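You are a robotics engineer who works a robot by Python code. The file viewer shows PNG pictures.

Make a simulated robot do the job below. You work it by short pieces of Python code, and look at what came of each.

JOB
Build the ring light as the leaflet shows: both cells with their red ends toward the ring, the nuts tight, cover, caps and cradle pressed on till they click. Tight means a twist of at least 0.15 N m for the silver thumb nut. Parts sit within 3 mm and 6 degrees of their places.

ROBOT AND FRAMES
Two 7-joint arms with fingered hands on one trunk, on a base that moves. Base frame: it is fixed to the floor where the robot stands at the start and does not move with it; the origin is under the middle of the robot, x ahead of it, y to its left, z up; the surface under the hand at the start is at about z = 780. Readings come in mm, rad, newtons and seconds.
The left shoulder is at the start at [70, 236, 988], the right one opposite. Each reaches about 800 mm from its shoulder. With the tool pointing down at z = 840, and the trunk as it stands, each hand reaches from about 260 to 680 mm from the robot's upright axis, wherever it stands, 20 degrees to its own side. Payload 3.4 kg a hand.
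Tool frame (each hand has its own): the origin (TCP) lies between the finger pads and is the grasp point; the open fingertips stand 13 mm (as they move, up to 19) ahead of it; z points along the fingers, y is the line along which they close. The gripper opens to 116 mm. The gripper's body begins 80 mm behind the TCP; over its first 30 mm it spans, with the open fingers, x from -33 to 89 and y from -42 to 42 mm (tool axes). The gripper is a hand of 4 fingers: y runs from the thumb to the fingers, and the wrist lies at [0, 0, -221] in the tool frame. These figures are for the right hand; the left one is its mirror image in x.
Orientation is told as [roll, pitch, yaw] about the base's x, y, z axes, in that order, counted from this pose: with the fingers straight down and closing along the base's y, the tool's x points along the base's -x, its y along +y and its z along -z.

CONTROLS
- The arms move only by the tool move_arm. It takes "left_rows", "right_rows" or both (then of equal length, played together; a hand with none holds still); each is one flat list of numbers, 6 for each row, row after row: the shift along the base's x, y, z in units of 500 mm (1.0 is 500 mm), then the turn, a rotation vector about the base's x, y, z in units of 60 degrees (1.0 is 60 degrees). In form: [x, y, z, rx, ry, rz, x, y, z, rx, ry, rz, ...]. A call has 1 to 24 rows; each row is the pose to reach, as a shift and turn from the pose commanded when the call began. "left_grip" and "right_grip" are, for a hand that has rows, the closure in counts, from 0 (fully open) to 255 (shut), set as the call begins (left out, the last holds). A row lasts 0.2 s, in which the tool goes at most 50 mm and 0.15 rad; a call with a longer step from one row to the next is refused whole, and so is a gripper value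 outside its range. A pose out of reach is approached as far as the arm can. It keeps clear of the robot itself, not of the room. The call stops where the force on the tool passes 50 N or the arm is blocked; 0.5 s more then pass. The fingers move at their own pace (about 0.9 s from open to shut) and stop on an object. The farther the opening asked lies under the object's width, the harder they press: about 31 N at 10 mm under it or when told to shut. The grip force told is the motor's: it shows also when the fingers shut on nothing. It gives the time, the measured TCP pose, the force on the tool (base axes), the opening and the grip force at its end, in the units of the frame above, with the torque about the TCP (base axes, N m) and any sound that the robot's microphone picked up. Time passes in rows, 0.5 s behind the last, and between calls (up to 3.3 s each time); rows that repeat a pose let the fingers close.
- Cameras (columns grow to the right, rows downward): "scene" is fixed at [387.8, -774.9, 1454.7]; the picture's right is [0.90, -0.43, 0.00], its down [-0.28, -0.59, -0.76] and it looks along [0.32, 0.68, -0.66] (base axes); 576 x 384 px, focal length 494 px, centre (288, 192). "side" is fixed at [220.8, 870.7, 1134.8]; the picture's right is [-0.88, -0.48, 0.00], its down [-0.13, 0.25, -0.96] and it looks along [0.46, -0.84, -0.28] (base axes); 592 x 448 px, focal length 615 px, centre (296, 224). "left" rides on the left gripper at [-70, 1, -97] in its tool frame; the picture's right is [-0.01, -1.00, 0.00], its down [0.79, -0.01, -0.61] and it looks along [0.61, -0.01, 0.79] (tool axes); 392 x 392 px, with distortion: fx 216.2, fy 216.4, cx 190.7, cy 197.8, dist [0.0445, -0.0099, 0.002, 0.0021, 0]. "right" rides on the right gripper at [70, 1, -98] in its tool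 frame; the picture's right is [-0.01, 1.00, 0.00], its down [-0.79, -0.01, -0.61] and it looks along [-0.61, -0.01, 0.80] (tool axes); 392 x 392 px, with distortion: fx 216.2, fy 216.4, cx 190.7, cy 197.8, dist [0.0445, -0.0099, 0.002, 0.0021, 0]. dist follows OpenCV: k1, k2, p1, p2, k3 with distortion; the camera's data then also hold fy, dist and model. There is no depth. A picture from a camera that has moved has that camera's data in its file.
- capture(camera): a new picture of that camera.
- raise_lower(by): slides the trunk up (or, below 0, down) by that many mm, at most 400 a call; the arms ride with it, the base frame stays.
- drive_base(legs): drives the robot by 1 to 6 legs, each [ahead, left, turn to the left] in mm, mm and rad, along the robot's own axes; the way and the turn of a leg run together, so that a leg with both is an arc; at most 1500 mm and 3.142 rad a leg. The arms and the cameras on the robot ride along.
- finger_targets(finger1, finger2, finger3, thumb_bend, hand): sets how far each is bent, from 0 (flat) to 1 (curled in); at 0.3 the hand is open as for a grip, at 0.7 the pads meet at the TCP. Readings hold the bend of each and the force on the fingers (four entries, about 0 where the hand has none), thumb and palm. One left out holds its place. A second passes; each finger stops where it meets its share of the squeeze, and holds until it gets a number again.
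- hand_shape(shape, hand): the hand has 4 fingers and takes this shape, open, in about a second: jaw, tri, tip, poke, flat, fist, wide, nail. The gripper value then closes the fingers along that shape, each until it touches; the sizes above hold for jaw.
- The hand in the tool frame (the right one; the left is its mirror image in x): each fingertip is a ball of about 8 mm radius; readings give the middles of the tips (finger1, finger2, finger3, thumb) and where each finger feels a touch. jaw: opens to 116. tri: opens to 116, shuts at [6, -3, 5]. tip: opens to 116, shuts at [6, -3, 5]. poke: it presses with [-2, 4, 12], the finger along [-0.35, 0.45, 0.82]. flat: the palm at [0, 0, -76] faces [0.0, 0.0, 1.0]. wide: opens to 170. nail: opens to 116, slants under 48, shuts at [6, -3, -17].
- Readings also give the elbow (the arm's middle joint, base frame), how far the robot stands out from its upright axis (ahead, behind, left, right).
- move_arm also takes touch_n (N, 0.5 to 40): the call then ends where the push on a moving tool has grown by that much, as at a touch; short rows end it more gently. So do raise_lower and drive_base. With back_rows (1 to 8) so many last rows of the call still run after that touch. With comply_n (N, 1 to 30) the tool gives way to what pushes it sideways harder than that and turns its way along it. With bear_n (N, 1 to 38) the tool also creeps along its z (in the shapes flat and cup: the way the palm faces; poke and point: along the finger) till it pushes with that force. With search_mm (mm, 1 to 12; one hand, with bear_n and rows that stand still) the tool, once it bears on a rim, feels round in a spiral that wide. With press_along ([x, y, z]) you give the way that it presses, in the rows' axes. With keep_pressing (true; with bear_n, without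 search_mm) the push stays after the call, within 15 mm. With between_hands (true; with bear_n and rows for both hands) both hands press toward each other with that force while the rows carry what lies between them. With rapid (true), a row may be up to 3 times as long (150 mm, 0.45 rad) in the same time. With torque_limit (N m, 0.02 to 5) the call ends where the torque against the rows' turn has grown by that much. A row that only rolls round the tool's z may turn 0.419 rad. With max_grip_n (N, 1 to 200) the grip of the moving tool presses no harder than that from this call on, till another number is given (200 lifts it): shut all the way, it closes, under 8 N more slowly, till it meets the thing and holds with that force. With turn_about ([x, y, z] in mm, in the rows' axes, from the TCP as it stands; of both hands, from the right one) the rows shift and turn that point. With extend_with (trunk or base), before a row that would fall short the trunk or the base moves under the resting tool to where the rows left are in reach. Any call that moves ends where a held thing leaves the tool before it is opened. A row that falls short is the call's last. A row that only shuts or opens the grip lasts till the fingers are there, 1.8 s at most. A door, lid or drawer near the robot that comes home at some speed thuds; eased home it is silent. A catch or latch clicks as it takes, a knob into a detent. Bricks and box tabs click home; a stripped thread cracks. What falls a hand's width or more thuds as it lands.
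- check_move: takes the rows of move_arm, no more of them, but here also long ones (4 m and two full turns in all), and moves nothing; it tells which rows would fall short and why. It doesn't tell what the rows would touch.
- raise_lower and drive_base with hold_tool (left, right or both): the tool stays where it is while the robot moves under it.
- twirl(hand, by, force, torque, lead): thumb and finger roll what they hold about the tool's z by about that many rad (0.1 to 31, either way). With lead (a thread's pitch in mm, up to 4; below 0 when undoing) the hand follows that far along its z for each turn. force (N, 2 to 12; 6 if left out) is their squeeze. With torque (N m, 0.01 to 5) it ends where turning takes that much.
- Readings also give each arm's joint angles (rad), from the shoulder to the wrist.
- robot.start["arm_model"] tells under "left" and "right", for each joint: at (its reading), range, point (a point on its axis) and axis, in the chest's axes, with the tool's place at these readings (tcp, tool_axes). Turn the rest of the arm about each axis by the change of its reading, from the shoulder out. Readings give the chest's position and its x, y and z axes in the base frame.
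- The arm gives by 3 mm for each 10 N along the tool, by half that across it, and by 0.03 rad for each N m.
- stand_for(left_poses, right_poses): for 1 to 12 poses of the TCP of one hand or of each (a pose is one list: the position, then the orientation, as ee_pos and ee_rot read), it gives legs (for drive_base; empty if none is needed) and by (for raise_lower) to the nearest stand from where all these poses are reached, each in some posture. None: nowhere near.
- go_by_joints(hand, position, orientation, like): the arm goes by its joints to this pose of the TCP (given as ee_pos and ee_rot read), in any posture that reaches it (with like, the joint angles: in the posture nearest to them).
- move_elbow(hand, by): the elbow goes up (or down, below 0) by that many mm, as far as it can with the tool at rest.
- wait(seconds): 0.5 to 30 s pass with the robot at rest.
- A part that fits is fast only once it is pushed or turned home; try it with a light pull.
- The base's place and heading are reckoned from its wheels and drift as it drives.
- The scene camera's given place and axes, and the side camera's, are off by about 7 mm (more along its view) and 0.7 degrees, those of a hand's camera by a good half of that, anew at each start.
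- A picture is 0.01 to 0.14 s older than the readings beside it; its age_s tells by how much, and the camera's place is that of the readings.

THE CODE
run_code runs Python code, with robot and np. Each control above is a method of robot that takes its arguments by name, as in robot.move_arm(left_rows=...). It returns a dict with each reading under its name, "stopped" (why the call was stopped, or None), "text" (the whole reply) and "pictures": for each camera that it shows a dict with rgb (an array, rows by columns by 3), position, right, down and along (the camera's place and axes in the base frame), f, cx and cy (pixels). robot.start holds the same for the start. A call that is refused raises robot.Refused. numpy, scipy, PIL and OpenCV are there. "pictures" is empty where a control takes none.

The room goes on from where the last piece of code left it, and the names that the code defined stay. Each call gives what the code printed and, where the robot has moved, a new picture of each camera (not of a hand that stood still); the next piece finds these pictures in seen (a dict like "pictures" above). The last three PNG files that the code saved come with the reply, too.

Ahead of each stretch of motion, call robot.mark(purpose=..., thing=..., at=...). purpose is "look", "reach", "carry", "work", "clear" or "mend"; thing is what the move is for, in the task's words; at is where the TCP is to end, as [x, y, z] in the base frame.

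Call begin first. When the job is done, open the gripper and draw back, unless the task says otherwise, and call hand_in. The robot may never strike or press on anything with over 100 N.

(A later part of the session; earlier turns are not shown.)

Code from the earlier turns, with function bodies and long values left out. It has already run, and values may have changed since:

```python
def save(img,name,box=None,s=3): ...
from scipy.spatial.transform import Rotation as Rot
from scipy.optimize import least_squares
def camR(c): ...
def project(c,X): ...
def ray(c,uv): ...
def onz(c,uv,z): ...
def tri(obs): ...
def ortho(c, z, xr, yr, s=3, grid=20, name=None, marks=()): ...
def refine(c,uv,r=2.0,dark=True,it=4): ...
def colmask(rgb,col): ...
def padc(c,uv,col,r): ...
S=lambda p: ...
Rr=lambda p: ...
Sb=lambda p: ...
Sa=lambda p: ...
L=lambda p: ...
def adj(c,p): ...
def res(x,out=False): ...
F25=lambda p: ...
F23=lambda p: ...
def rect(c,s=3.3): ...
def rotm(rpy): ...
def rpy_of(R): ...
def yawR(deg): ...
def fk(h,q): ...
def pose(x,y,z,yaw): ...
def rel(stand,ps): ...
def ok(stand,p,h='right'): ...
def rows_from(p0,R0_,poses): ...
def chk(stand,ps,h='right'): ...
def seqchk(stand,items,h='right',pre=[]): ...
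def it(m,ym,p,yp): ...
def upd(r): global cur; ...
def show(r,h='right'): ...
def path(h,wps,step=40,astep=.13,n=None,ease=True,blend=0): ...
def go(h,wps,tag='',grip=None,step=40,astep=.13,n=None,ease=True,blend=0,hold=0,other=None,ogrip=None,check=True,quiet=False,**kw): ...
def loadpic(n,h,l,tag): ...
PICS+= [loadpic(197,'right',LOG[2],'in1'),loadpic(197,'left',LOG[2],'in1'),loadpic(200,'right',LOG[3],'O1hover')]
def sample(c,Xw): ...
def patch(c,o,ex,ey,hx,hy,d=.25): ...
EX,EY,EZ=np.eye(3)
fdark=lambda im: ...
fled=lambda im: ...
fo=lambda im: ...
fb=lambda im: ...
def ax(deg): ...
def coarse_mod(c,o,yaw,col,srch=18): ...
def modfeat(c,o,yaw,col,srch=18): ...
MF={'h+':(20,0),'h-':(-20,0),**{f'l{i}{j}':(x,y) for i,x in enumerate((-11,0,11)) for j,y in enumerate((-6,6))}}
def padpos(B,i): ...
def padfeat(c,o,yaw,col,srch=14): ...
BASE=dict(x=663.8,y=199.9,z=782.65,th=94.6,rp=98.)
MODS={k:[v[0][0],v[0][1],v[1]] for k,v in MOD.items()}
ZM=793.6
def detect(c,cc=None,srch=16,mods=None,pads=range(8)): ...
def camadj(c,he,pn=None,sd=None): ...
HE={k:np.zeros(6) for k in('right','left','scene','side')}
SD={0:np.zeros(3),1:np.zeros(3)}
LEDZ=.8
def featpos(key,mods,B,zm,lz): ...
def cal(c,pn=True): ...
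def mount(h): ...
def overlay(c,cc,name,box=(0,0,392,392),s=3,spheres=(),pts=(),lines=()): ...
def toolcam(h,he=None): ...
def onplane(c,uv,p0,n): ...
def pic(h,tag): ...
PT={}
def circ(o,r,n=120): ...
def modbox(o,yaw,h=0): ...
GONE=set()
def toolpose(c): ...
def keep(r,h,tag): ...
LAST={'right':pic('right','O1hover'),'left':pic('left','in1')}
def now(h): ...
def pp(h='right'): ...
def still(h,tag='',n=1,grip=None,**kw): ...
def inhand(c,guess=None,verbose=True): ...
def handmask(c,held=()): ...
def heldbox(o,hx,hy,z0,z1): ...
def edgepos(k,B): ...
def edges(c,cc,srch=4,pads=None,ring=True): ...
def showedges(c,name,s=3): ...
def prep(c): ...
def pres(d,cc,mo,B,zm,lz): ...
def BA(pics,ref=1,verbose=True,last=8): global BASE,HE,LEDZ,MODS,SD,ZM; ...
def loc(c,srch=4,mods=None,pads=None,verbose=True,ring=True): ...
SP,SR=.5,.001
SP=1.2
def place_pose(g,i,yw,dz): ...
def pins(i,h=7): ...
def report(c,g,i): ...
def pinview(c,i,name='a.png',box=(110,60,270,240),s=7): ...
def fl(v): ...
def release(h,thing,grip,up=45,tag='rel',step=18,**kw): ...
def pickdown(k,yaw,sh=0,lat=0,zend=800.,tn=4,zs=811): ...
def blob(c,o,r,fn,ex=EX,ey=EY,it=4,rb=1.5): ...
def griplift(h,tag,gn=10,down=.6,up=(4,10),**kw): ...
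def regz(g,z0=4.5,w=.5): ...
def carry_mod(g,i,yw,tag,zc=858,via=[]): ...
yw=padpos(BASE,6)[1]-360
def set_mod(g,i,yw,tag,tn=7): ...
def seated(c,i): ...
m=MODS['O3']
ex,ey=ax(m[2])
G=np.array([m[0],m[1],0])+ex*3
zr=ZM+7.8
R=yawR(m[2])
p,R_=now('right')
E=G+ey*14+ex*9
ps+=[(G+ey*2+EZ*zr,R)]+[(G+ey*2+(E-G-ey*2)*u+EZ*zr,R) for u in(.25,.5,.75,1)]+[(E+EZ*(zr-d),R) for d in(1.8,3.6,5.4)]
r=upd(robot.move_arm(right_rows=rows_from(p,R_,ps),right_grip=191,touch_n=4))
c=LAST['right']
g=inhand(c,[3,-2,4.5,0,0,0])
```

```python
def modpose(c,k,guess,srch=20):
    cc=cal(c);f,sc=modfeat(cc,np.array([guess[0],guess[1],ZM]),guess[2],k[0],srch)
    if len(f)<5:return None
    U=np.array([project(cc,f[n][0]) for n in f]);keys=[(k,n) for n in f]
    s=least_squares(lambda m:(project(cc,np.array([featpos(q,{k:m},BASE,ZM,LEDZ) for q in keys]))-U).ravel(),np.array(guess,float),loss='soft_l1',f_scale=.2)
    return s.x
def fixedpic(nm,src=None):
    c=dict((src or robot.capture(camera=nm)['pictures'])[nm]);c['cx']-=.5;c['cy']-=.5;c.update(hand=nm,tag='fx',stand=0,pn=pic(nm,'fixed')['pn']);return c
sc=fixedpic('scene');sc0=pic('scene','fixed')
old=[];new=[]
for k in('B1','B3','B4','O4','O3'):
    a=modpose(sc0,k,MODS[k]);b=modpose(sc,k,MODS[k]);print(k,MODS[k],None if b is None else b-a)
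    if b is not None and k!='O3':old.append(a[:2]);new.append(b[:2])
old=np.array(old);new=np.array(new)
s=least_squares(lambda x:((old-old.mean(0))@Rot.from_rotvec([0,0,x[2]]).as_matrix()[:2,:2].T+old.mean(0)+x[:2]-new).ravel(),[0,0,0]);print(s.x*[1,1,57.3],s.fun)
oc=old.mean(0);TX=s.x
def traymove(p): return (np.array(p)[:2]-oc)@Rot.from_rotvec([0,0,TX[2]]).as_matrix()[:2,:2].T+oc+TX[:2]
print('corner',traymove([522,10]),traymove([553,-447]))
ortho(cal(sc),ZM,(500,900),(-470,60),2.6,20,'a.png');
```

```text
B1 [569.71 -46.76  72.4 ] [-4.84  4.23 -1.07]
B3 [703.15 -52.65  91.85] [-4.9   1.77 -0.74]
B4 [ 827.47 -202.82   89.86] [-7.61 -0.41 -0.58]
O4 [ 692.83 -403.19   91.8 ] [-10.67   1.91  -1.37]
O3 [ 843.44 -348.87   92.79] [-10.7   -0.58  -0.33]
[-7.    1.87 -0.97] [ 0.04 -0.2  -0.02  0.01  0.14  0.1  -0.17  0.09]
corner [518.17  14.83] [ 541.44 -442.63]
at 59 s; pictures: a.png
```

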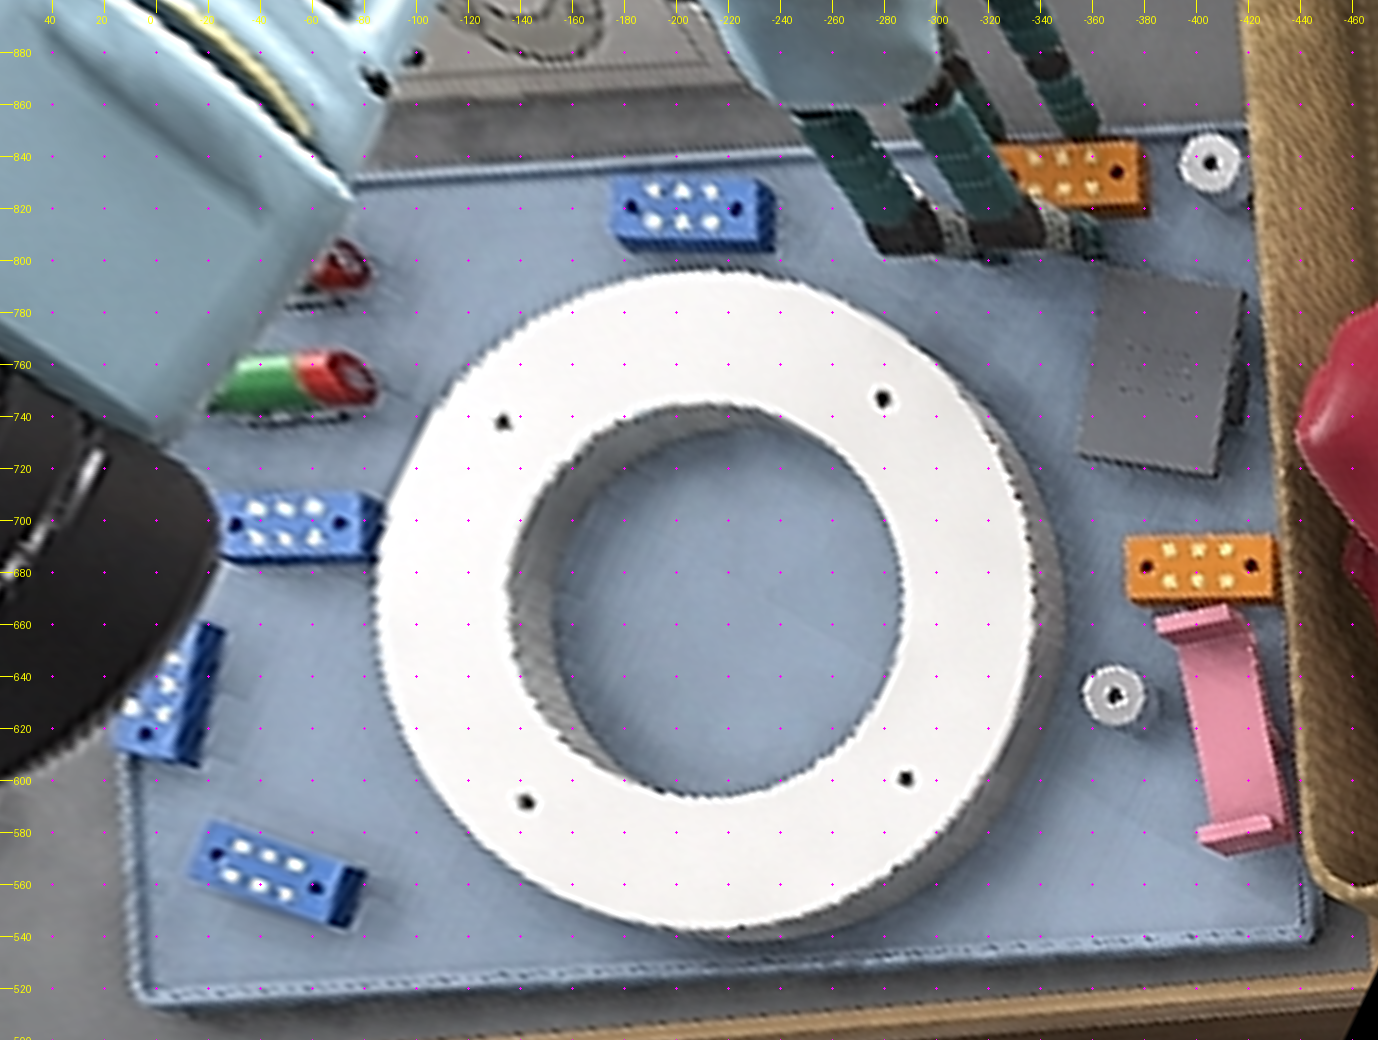

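```python
for k in('B1','B2','B3','B4','O4'):
    MODS[k+'n']=np.r_[traymove(MODS[k]),MODS[k][2]+np.degrees(TX[2])];GONE.add(k)
for k in PT:PT[k][:2]=traymove(PT[k])
c=LAST['right'];loc(c);pp()
m=modpose(c,'O3',[832.7,-349.4,92.4],5);print(m)
ex,ey=ax(m[2]);G=np.array([m[0],m[1],0])+ex*5;zr=ZM+9.8;R=yawR(m[2]);p,R_=now('right');print((p-G)@ex,(p-G)@ey)
robot.mark(purpose='mend',thing='orange LED board',at=fl(G+ey*16+ex*7+EZ*zr))
E=G+ey*16+ex*7;S0=G+ey*1
ps=[(np.r_[p[:2],zr+.5],R),(S0+EZ*zr,R)]+[(S0+(E-S0)*u+EZ*zr,R) for u in(.2,.4,.6,.8,1)]
r=upd(robot.move_arm(right_rows=rows_from(p,R_,ps)));keep(r,'right','O3rake2');show(r);print(r['right_fingertips'],r.get('right_touch'))
c=LAST['right'];loc(c);pp();g=inhand(c,[5,-2,9,0,0,0]);save(c['rgb'],'a.png',(100,40,300,250),5)
```

```text
O3rake ['B4n'] [] 0 chi 0.64 [ 0.09  0.21  0.49 -0.    0.   -0.  ]
est [ 829.65 -337.29  801.58] [-0.18  0.1  92.85]
[ 832.69 -349.23   92.09]
7.048402666719013 2.60539523718516
t 61.0 stopped None | pos [813.7, -339.0, 808.2] rot [ 0.23 -0.11 91.85] F [-0.4, 0.0, 0.0] M [0.02, 0.01, 0.01] gap 29.6 grip 0.2
[[19.6, 22.4, 5.1], [-19.1, 22.5, 4.5], [-19.6, -21.6, 3.7], [18.2, -23.0, 4.8]] None
O3rake2 ['B4n'] [] 0 chi 0.82 [ 0.1   0.35 -0.99 -0.02  0.   -0.  ]
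est [ 815.61 -339.44  807.13] [ 0.19 -0.02 91.87]
inhand [ 8.52 -6.86 11.59] [-0.46  0.05 -0.38] n 8 rms 0.34 score 0.75
at 61 s; pictures: scene, right, side, a.png
```

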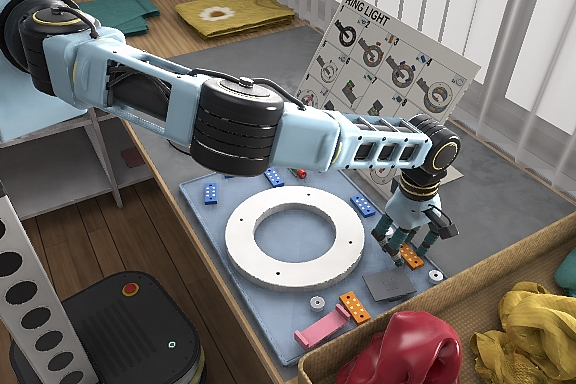

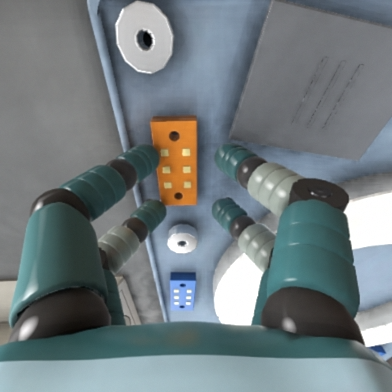

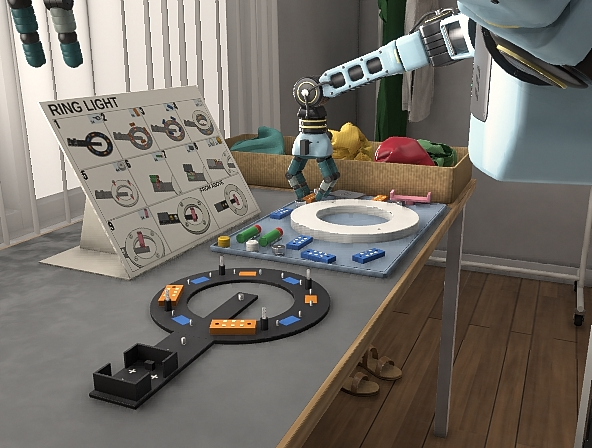

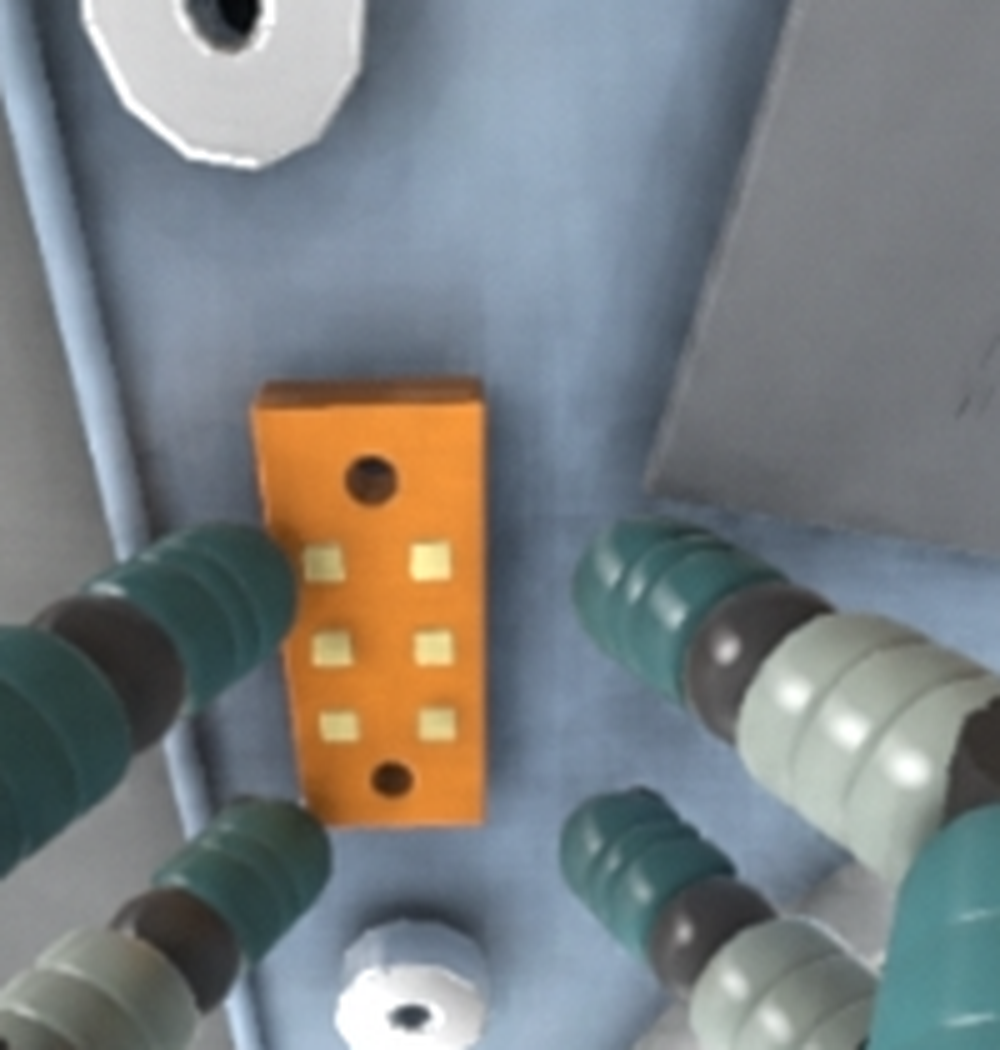

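```python
c=LAST['right'];c1=pic('right','O3rake');sc=fixedpic('scene')
cv_=tri([(cal(c),np.array([100+645/5-.5,40+487/5-.5])),(cal(c1),np.array([100+802/5-.5,40+497/5-.5])),(cal(sc),project(cal(sc),[797.5,-365.5,ZM]))]);print(cv_)
m=modpose(c,'O3',[822.8,-347.7,92.2],4);print(m)
ex,ey=ax(m[2])
for sh in(5,6,7,8):
    G=np.array([m[0],m[1],0])+ex*sh+ey*2.6;b=G-ex*19+ey*21.6;print(sh,b,np.linalg.norm((b-cv_[0])[:2]),(G-ey*21.6))
ortho(cal(c),ZM-5,(770,870),(-400,-280),9,10,'a.png');
```

```text
(array([ 794.83, -368.73,  799.51]), [array([-0.03,  0.67]), array([0.19, 0.37]), array([0.19, 0.25])])
[ 822.71 -347.62   92.14]
5 [ 799.05 -362.52    0.  ] 7.512616302249625 [ 841.51 -341.92    0.  ]
6 [ 799.02 -361.52    0.  ] 8.338969175022534 [ 841.48 -340.92    0.  ]
7 [ 798.98 -360.52    0.  ] 9.19985924344096 [ 841.44 -339.92    0.  ]
8 [ 798.94 -359.52    0.  ] 10.086447010532307 [ 841.4  -338.92    0.  ]
at 61 s; pictures: a.png
```

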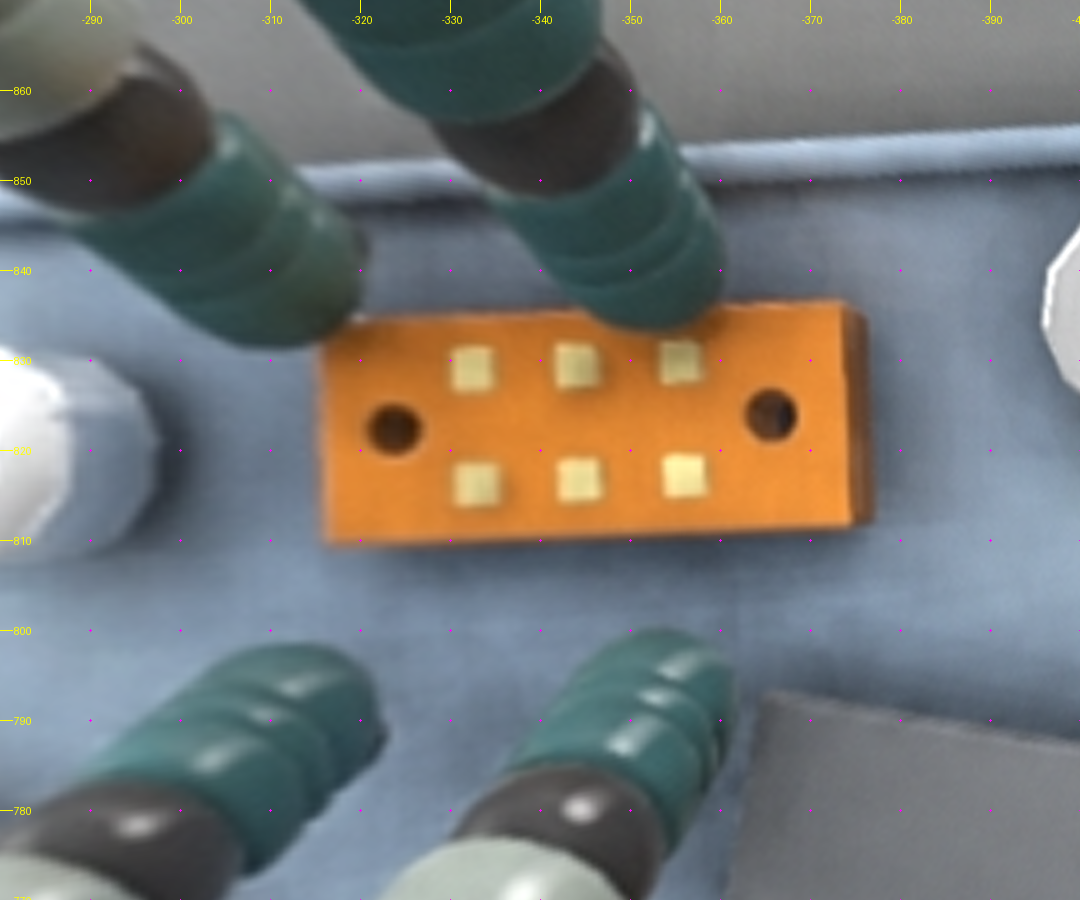

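```python
G=np.array([m[0],m[1],0])+ex*6.5+ey*2.8
robot.mark(purpose='reach',thing='orange LED board',at=fl(G+EZ*800))
r=go('right',[(G+EZ*805.5,m[2]),(G+EZ*796,m[2])],'O3down',step=2,ease=False,touch_n=3.5,grip=195);print(r['right_fingertips'])
c=LAST['right'];loc(c);pp();g=inhand(c,[6.5,-2,4.5,0,0,0]);save(c['rgb'],'a.png',(100,40,300,250),5)
```

```text
t 62.6 stopped stopped in row 5 (right hand): the force on the tool changed by as much as was asked; the commanded pose now lies on the row's line, as far along as the tool got | pos [818.8, -340.2, 806.2] rot [-0.06  0.   92.36] F [-0.4, 0.1, 2.9] M [0.02, 0.03, 0.0] gap 21.1 grip 1.6
{'right_touch': [[18.9, 11.9, 10.4], [-19.5, 12.0, 10.3], None, None], "right joints allow a turn about the tool's z of": [2.967, -2.967], 'stopped in row 5 (right hand)': "the force on the tool changed by as much as was asked; the commanded pose now lies on the row's line, as far along as the tool got"}
[[18.4, 17.1, 3.6], [-19.0, 16.5, 4.1], [-18.6, -17.4, 4.1], [19.1, -18.6, 5.2]]
O3down ['B4n'] [] 0 chi 0.42 [ 0.35  0.11 -0.01 -0.    0.    0.  ]
est [ 819.77 -340.25  805.22] [-0.02  0.14 92.32]
inhand [ 6.73 -0.37 12.  ] [-0.06 -1.86 -0.6 ] n 8 rms 0.22 score 0.75
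at 63 s; pictures: scene, right, side, a.png
```

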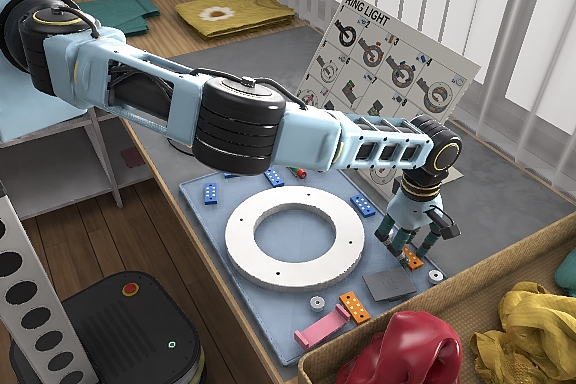

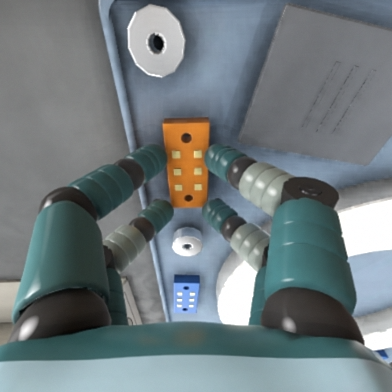

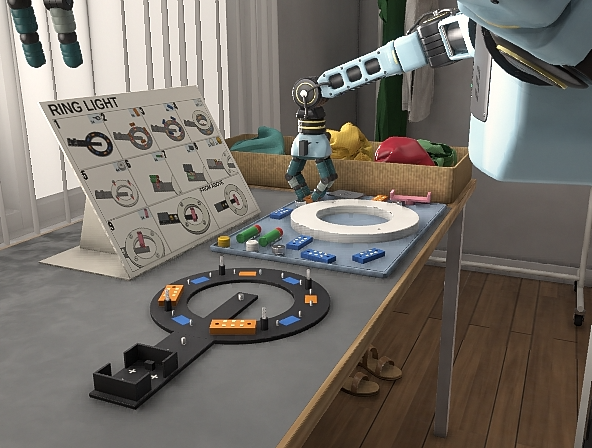

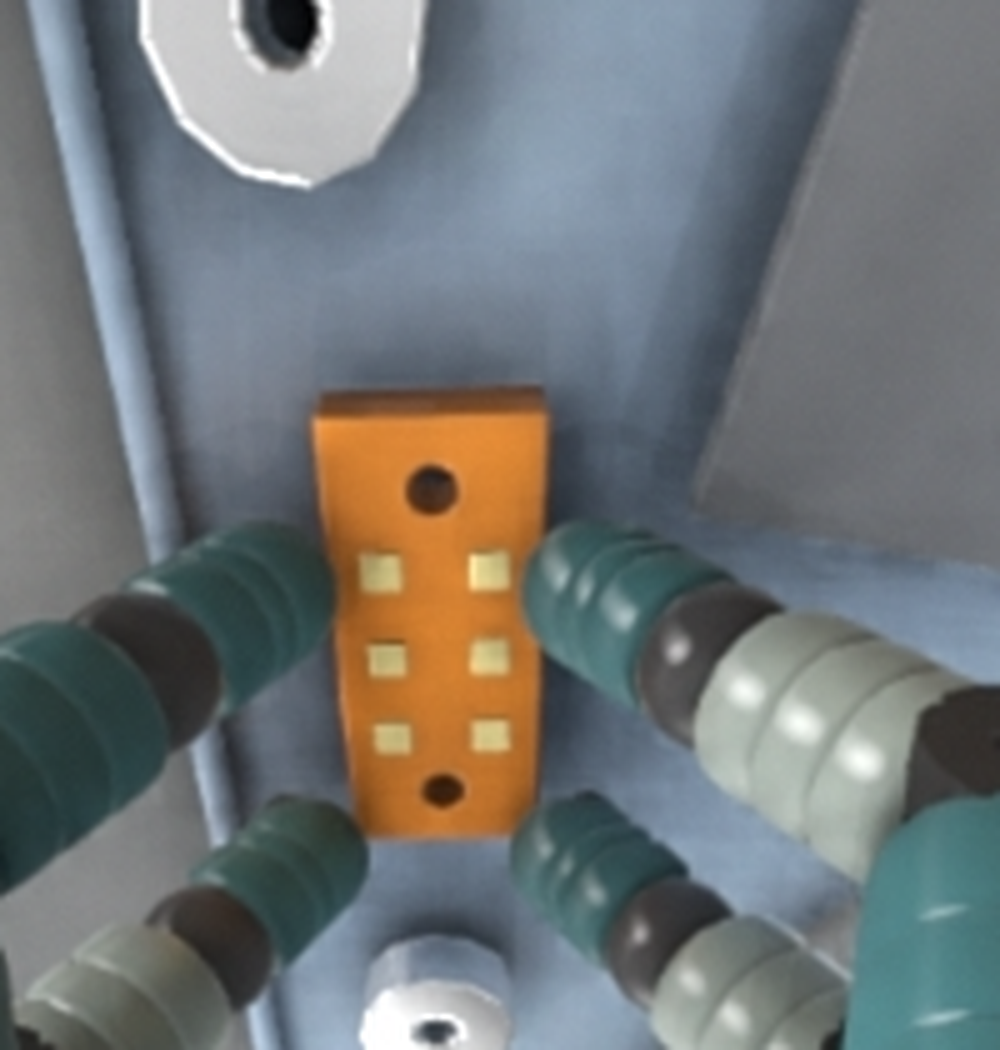

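```python
m=modpose(LAST['right'],'O3',[820,-347.6,92.6],4);print(m);ex,ey=ax(m[2])
G=np.array([m[0],m[1],0])+ex*6+ey*.3;p,R_=now('right');R=yawR(m[2])
ps=[(p+EZ*.5,R_)]+[(G+EZ*z,R) for z in(805,803,801,799,797)]
r=upd(robot.move_arm(right_rows=rows_from(p,R_,ps),right_grip=192,touch_n=4));keep(r,'right','O3down');show(r);print(r['right_fingertips'],r.get('right_touch'))
c=LAST['right'];loc(c);pp();g=inhand(c,[6.5,0,4.5,0,0,0]);save(c['rgb'],'a.png',(100,40,300,250),5)
```

```text
[ 820.4  -348.21   92.92]
t 64.7 stopped stopped in row 6 (right hand): the force on the tool changed by as much as was asked; the commanded pose now lies on the row's line, as far along as the tool got | pos [817.9, -341.7, 802.6] rot [-0.23 -0.34 92.82] F [-0.1, 0.2, 0.9] M [-0.02, -0.03, 0.0] gap 29.3 grip 0.0
[[19.2, 22.0, 5.1], [-18.9, 22.7, 4.4], [-18.6, -22.9, 4.6], [18.8, -23.1, 5.0]] [[22.6, 23.8, 14.0], None, None, None]
O3down ['B4n'] [] 0 chi 0.59 [-0.5   0.47  0.28  0.01  0.    0.01]
est [ 819.97 -342.14  800.48] [-0.27 -0.25 92.78]
inhand [5.76 0.03 5.16] [-0.1  -0.02  0.07] n 8 rms 0.06 score 0.91
at 65 s; pictures: scene, right, side, a.png
```

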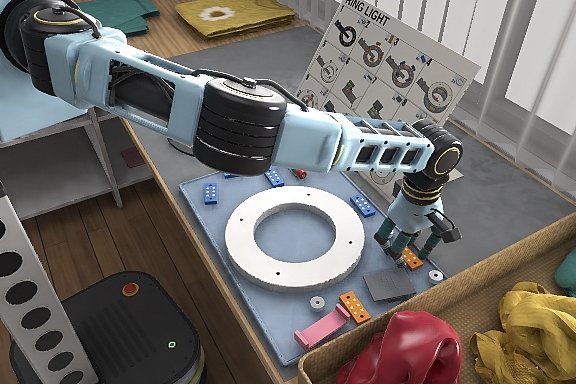

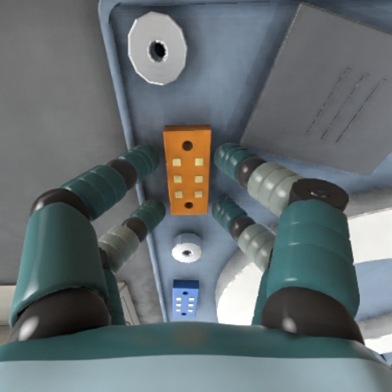

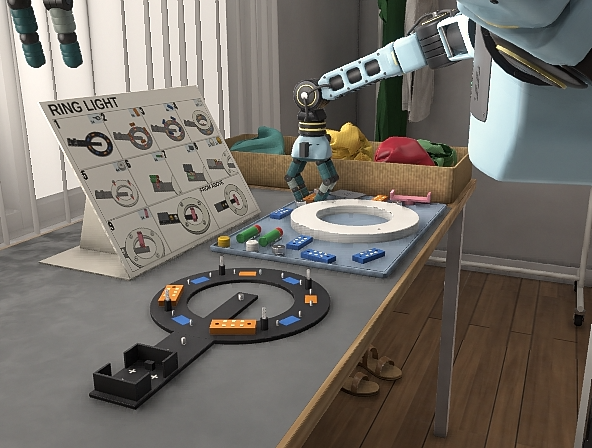

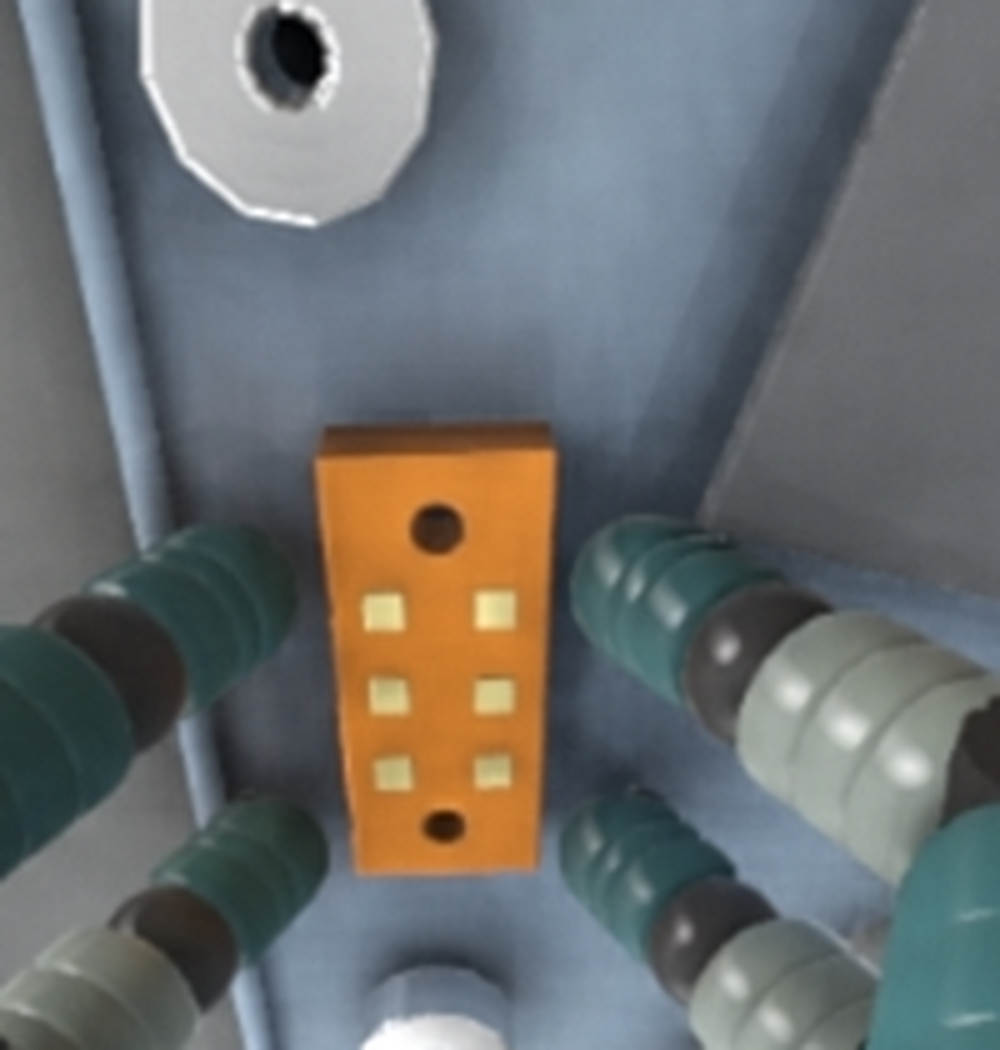

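```python
robot.mark(purpose='carry',thing='orange LED board',at=fl(padpos(BASE,2)[0]+EZ*13))
r=griplift('right','O3lift',down=.9)
c=LAST['right'];g=inhand(c,g)
if abs(np.degrees(g[3]))<5 and r['right_finger_gap']>19.5:
    yw=padpos(BASE,2)[1]-180;print(yw)
    g=carry_mod(g,2,yw,'O3low')
```

```text
t 66.8 stopped None | pos [818.8, -341.1, 811.2] rot [-0.11 -0.34 92.82] F [-0.4, -0.6, -0.7] M [0.02, 0.02, 0.01] gap 22.1 grip 9.6
[[18.8, 18.8, 4.0], [-19.2, 17.3, 4.2], [-19.7, -17.2, 4.8], [19.0, -16.7, 3.4]] [[19.1, 11.9, 4.0], [-17.9, 12.6, 3.8], [-19.3, -11.4, 5.5], [18.7, -11.3, 3.9]]
inhand [ 4.99 -0.1   5.48] [ 0.47 -0.9   0.59] n 8 rms 0.10 score 0.88
116.84925772836334
t 72.1 stopped None | pos [571.8, 154.3, 810.0] rot [  0.06   0.06 117.23] F [-0.6, -0.4, 0.2] M [-0.01, 0.02, 0.02] gap 21.4 grip 10.2
{'right_touch': [[19.5, 11.8, 3.8], [-19.2, 12.0, 5.5], [-18.9, -12.3, 6.7], [19.7, -12.1, 4.8]], "right joints allow a turn about the tool's z of": [1.571, -4.538]}
inhand [ 5.28 -0.38  5.59] [-0.35  0.54  0.56] n 8 rms 0.22 score 0.86
O3low [] ['1', '3', 'i', 'o'] 47 chi 1.69 [-0.78  0.77  0.67 -0.   -0.01 -0.06]
est [572.69 154.81 808.6 ] [  0.05   0.14 117.19]
board vs pad: along -1.60 inward 0.55 bottom above plate 10.98 yaw -0.22 tilt [0.68 0.39]
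at 72 s; pictures: scene, right, side, a.png, b.png
```

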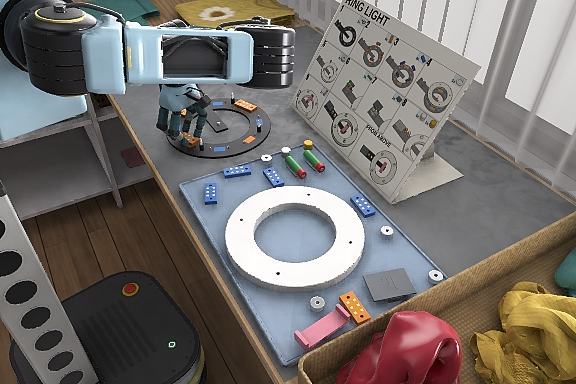

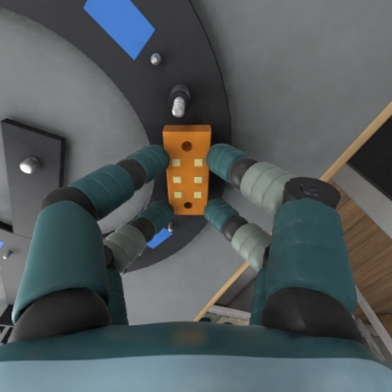

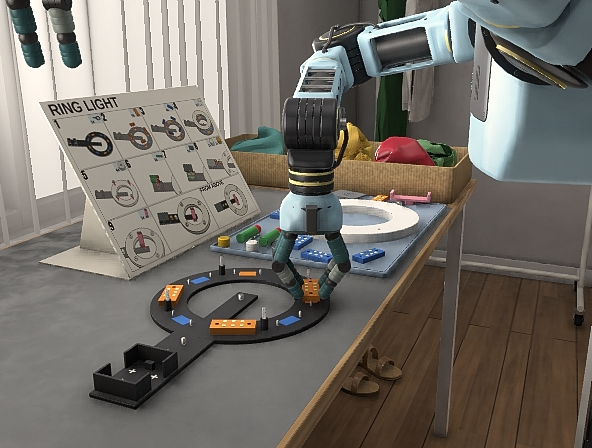

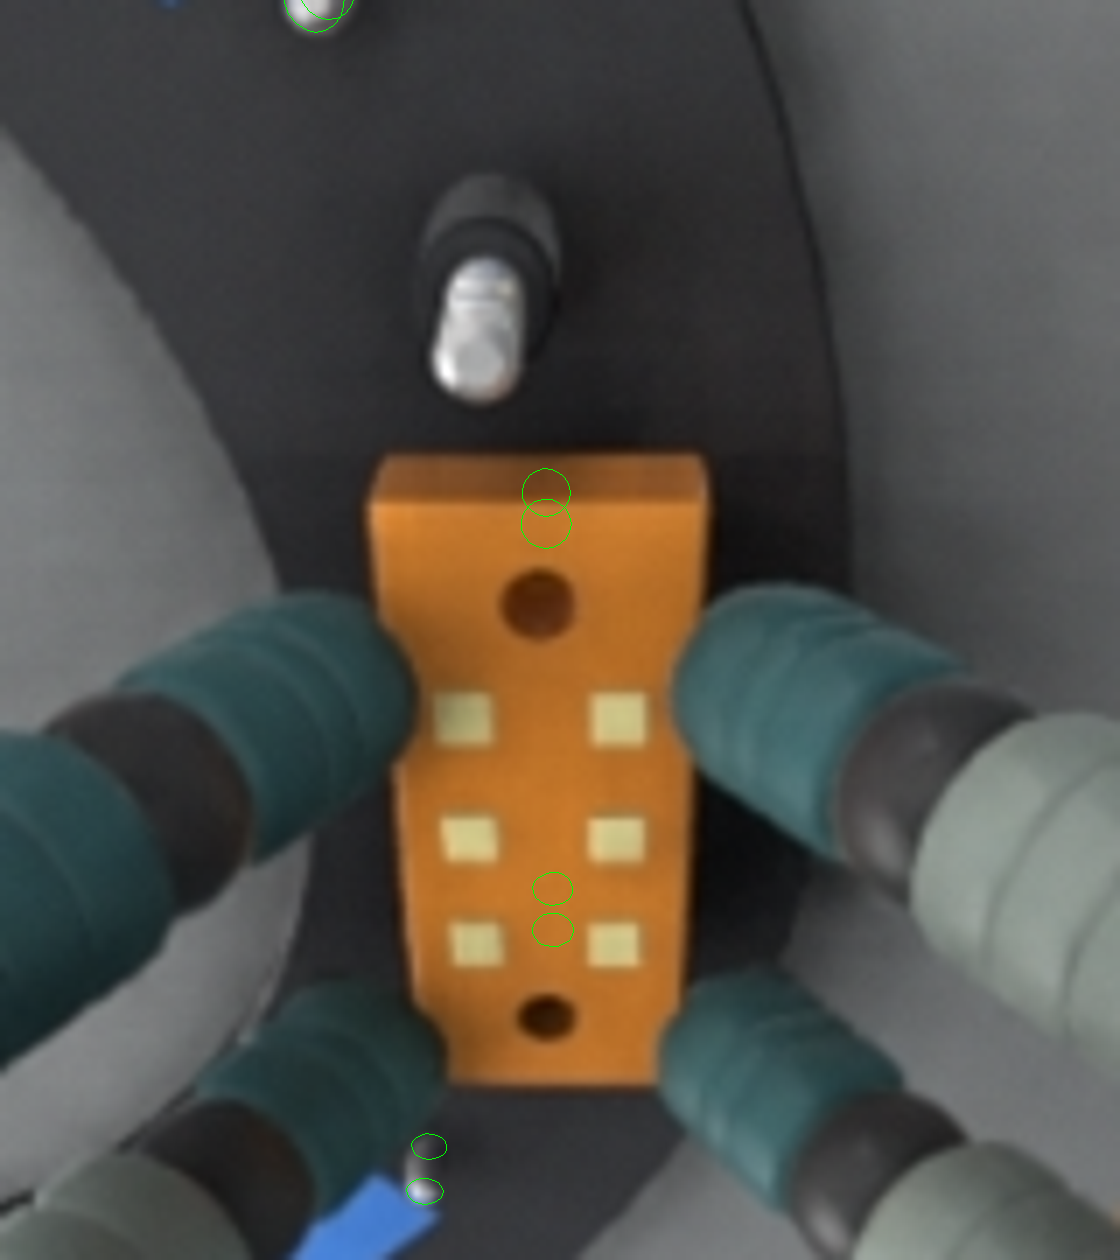

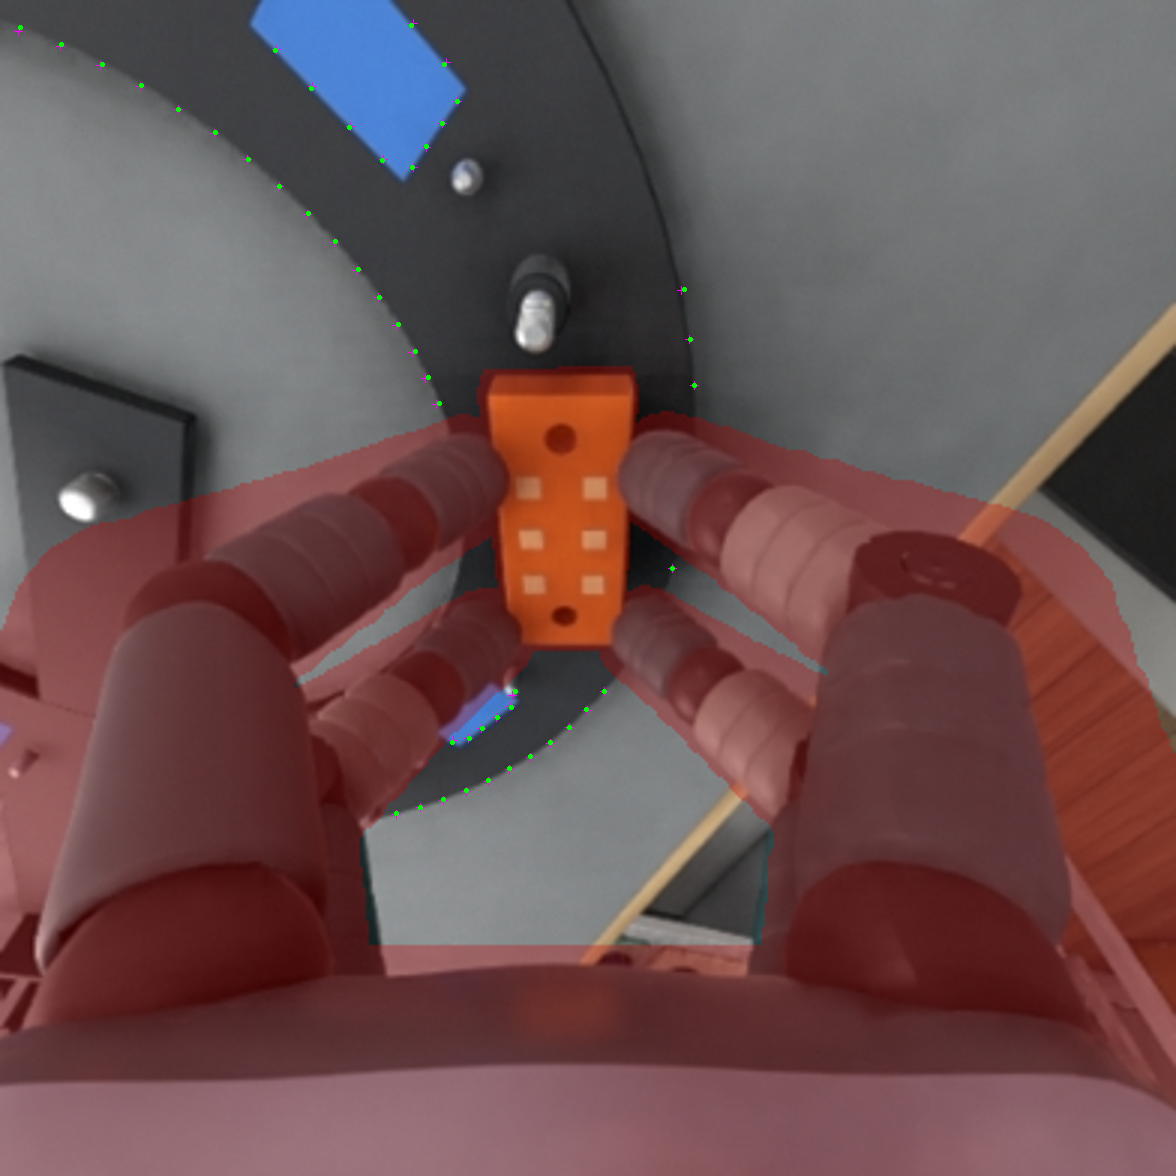

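```python
def loc(c,srch=4,mods=None,pads=None,verbose=True,ring=True,sz=.004):
    c.pop('pn',None);pads=[i for i in range(8) if i not in GONE] if pads is None else pads
    for rep in range(2):
        if rep==0: detect(c,cal(c),srch,[k for k in MODS if k not in GONE] if mods is None else mods,[])
        edges(c,cal(c),srch if rep==0 else 1.5,pads,ring)
        if not c['ob'] and len(c['eo'])<6:
            if verbose:print('no features')
            c['eo']=[];return
        d=prep(c);mo=np.array(list(MODS.values()));d['EW']=np.where(d['EW']<3,1/.7,d['EW'])
        f=lambda n:np.r_[pres(d,camadj(c,HE[c['hand']],n,SD[c['stand']]),mo,BASE,ZM,LEDZ),n/np.array([SP]*3+[SR,SR,sz if len(c['eo'])>20 else SR])]
        s=least_squares(f,np.zeros(6),loss='soft_l1',x_scale=[1,1,1,.002,.002,.002]);c['pn']=s.x;c['rms']=np.sqrt((s.fun[:-6]**2).mean())
    if verbose:print(c['tag'],sorted(set(k[0] for k in c['ob'])),sorted(set(str(k[1]) for k,u,n in c['eo'])),len(c['eo']),'chi %.2f'%c['rms'],s.x*[1,1,1,57.3,57.3,57.3])
c=LAST['right'];loc(c);report(c,g,2)
set_mod(g,2,yw,'O3set')
```

```text
O3low [] ['1', '3', 'i', 'o'] 47 chi 1.32 [-0.94  0.69  1.04 -0.01 -0.01 -0.31]
board vs pad: along -1.59 inward 0.66 bottom above plate 11.35 yaw -0.47 tilt [0.68 0.4 ]
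t 74.4 stopped stopped in row 7 (right hand): the force on the tool changed by as much as was asked; the commanded pose now lies on the row's line, as far along as the tool got | pos [571.2, 153.4, 799.6] rot [  0.06  -0.06 117.69] F [-0.3, 0.6, 2.0] M [0.04, 0.01, 0.02] gap 21.4 grip 10.0
{'right_touch': [[18.6, 12.3, 4.1], [-18.6, 12.7, 5.1], [-19.2, -12.0, 4.4], [18.3, -12.2, 4.9]], "right joints allow a turn about the tool's z of": [2.094, -4.538], 'stopped in row 7 (right hand)': "the force on the tool changed by as much as was asked; the commanded pose now lies on the row's line, as far along as the tool got"}
O3set [] ['1', '3', 'i', 'o'] 48 chi 1.51 [-1.15 -1.23 -0.25 -0.02 -0.02  0.07]
est [572.69 152.44 798.62] [  0.06   0.11 117.73]
board vs pad: along 0.51 inward -0.47 bottom above plate 0.99 yaw 0.32 tilt [0.65 0.41]
at 74 s; pictures: scene, right, side, a.png
```

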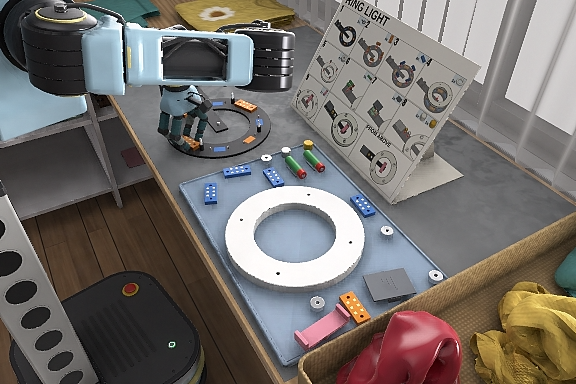

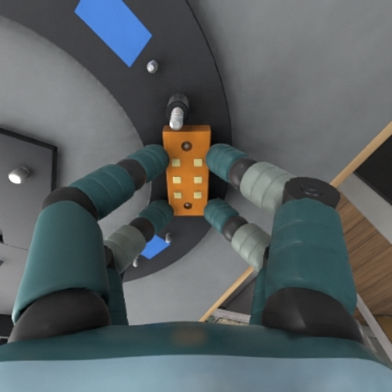

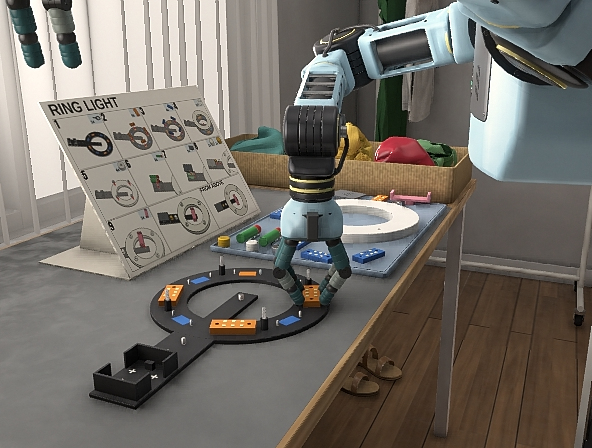

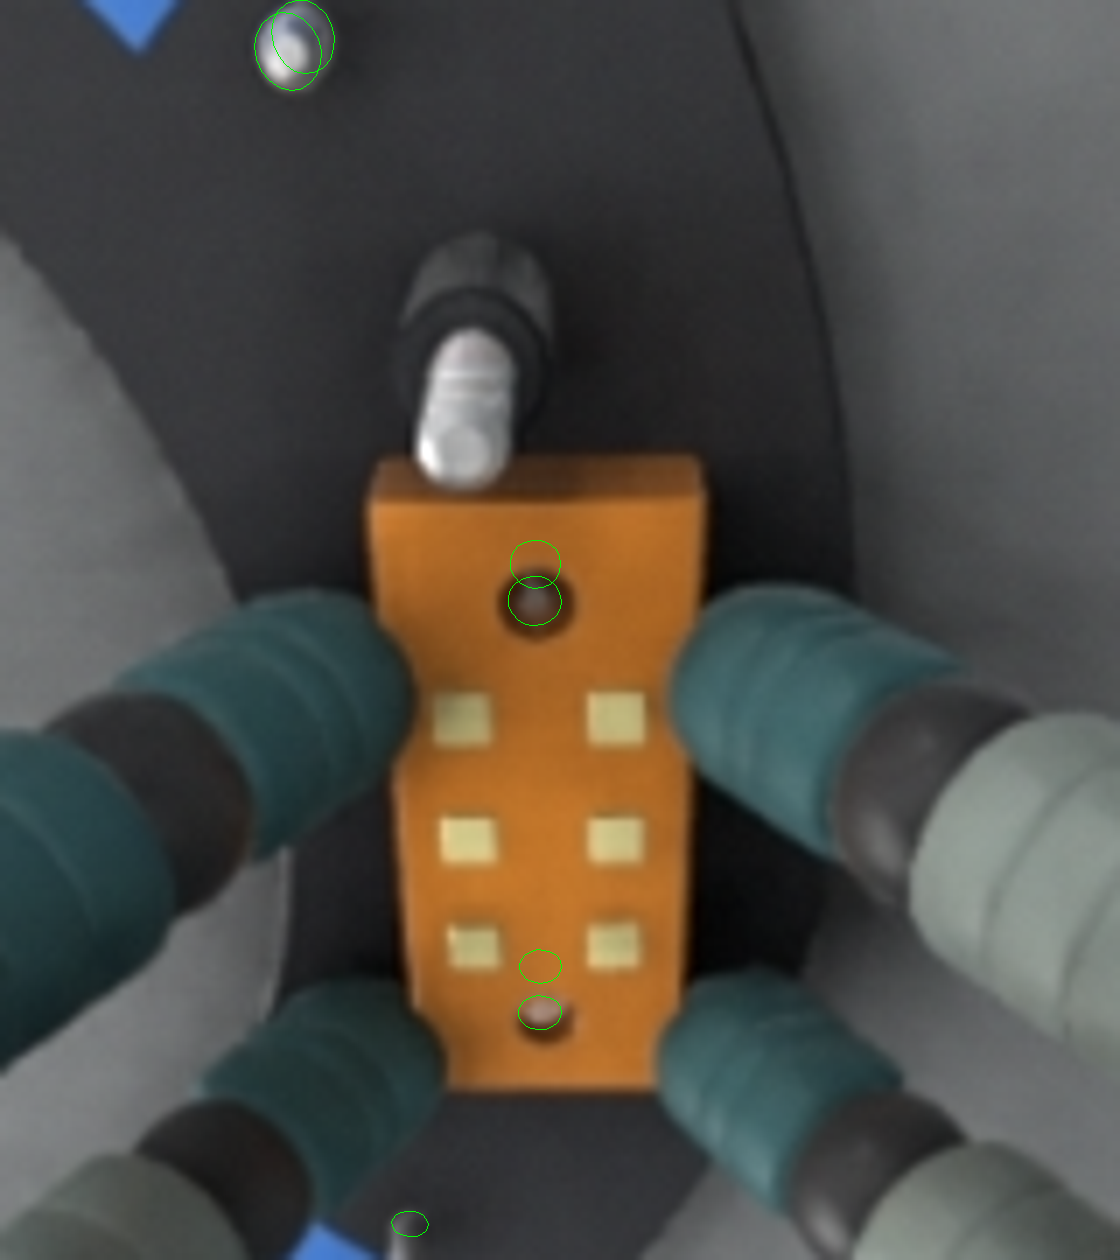

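```python
GONE.add(2)
r=release('right','orange LED board',186,62,'O3rel')
c=LAST['right'];loc(c);seated(c,2)
robot.mark(purpose='reach',thing='orange LED board',at=[682,-375,800])
r=upd(robot.hand_shape(shape='tip',hand='right'));print(r['right_fingertips'],r['right_bend'],r['right_finger_gap'])
c=keep(r,'right','tipshape');save(c['rgb'],'a.png',None,2.5)
```

```text
t 76.7 stopped None | pos [571.2, 153.0, 859.8] rot [  0.17   0.06 117.69] F [0.0, 0.2, -0.2] M [-0.02, 0.02, 0.01] gap 32.5 grip 0.0
O3rel [] ['1', '3', 'i', 'o'] 53 chi 0.80 [-1.09 -0.29  0.41 -0.   -0.01 -0.06]
LED offsets along/in 0.16 -0.35 6
[[19.1, 64.0, 5.6], [-18.5, 64.3, 5.6], [-18.6, -64.2, 5.0], [19.1, -64.9, 4.5]] [0.31, 0.31, 0.31, 0.29] 116.0
at 78 s; pictures: scene, right, side, a.png
```

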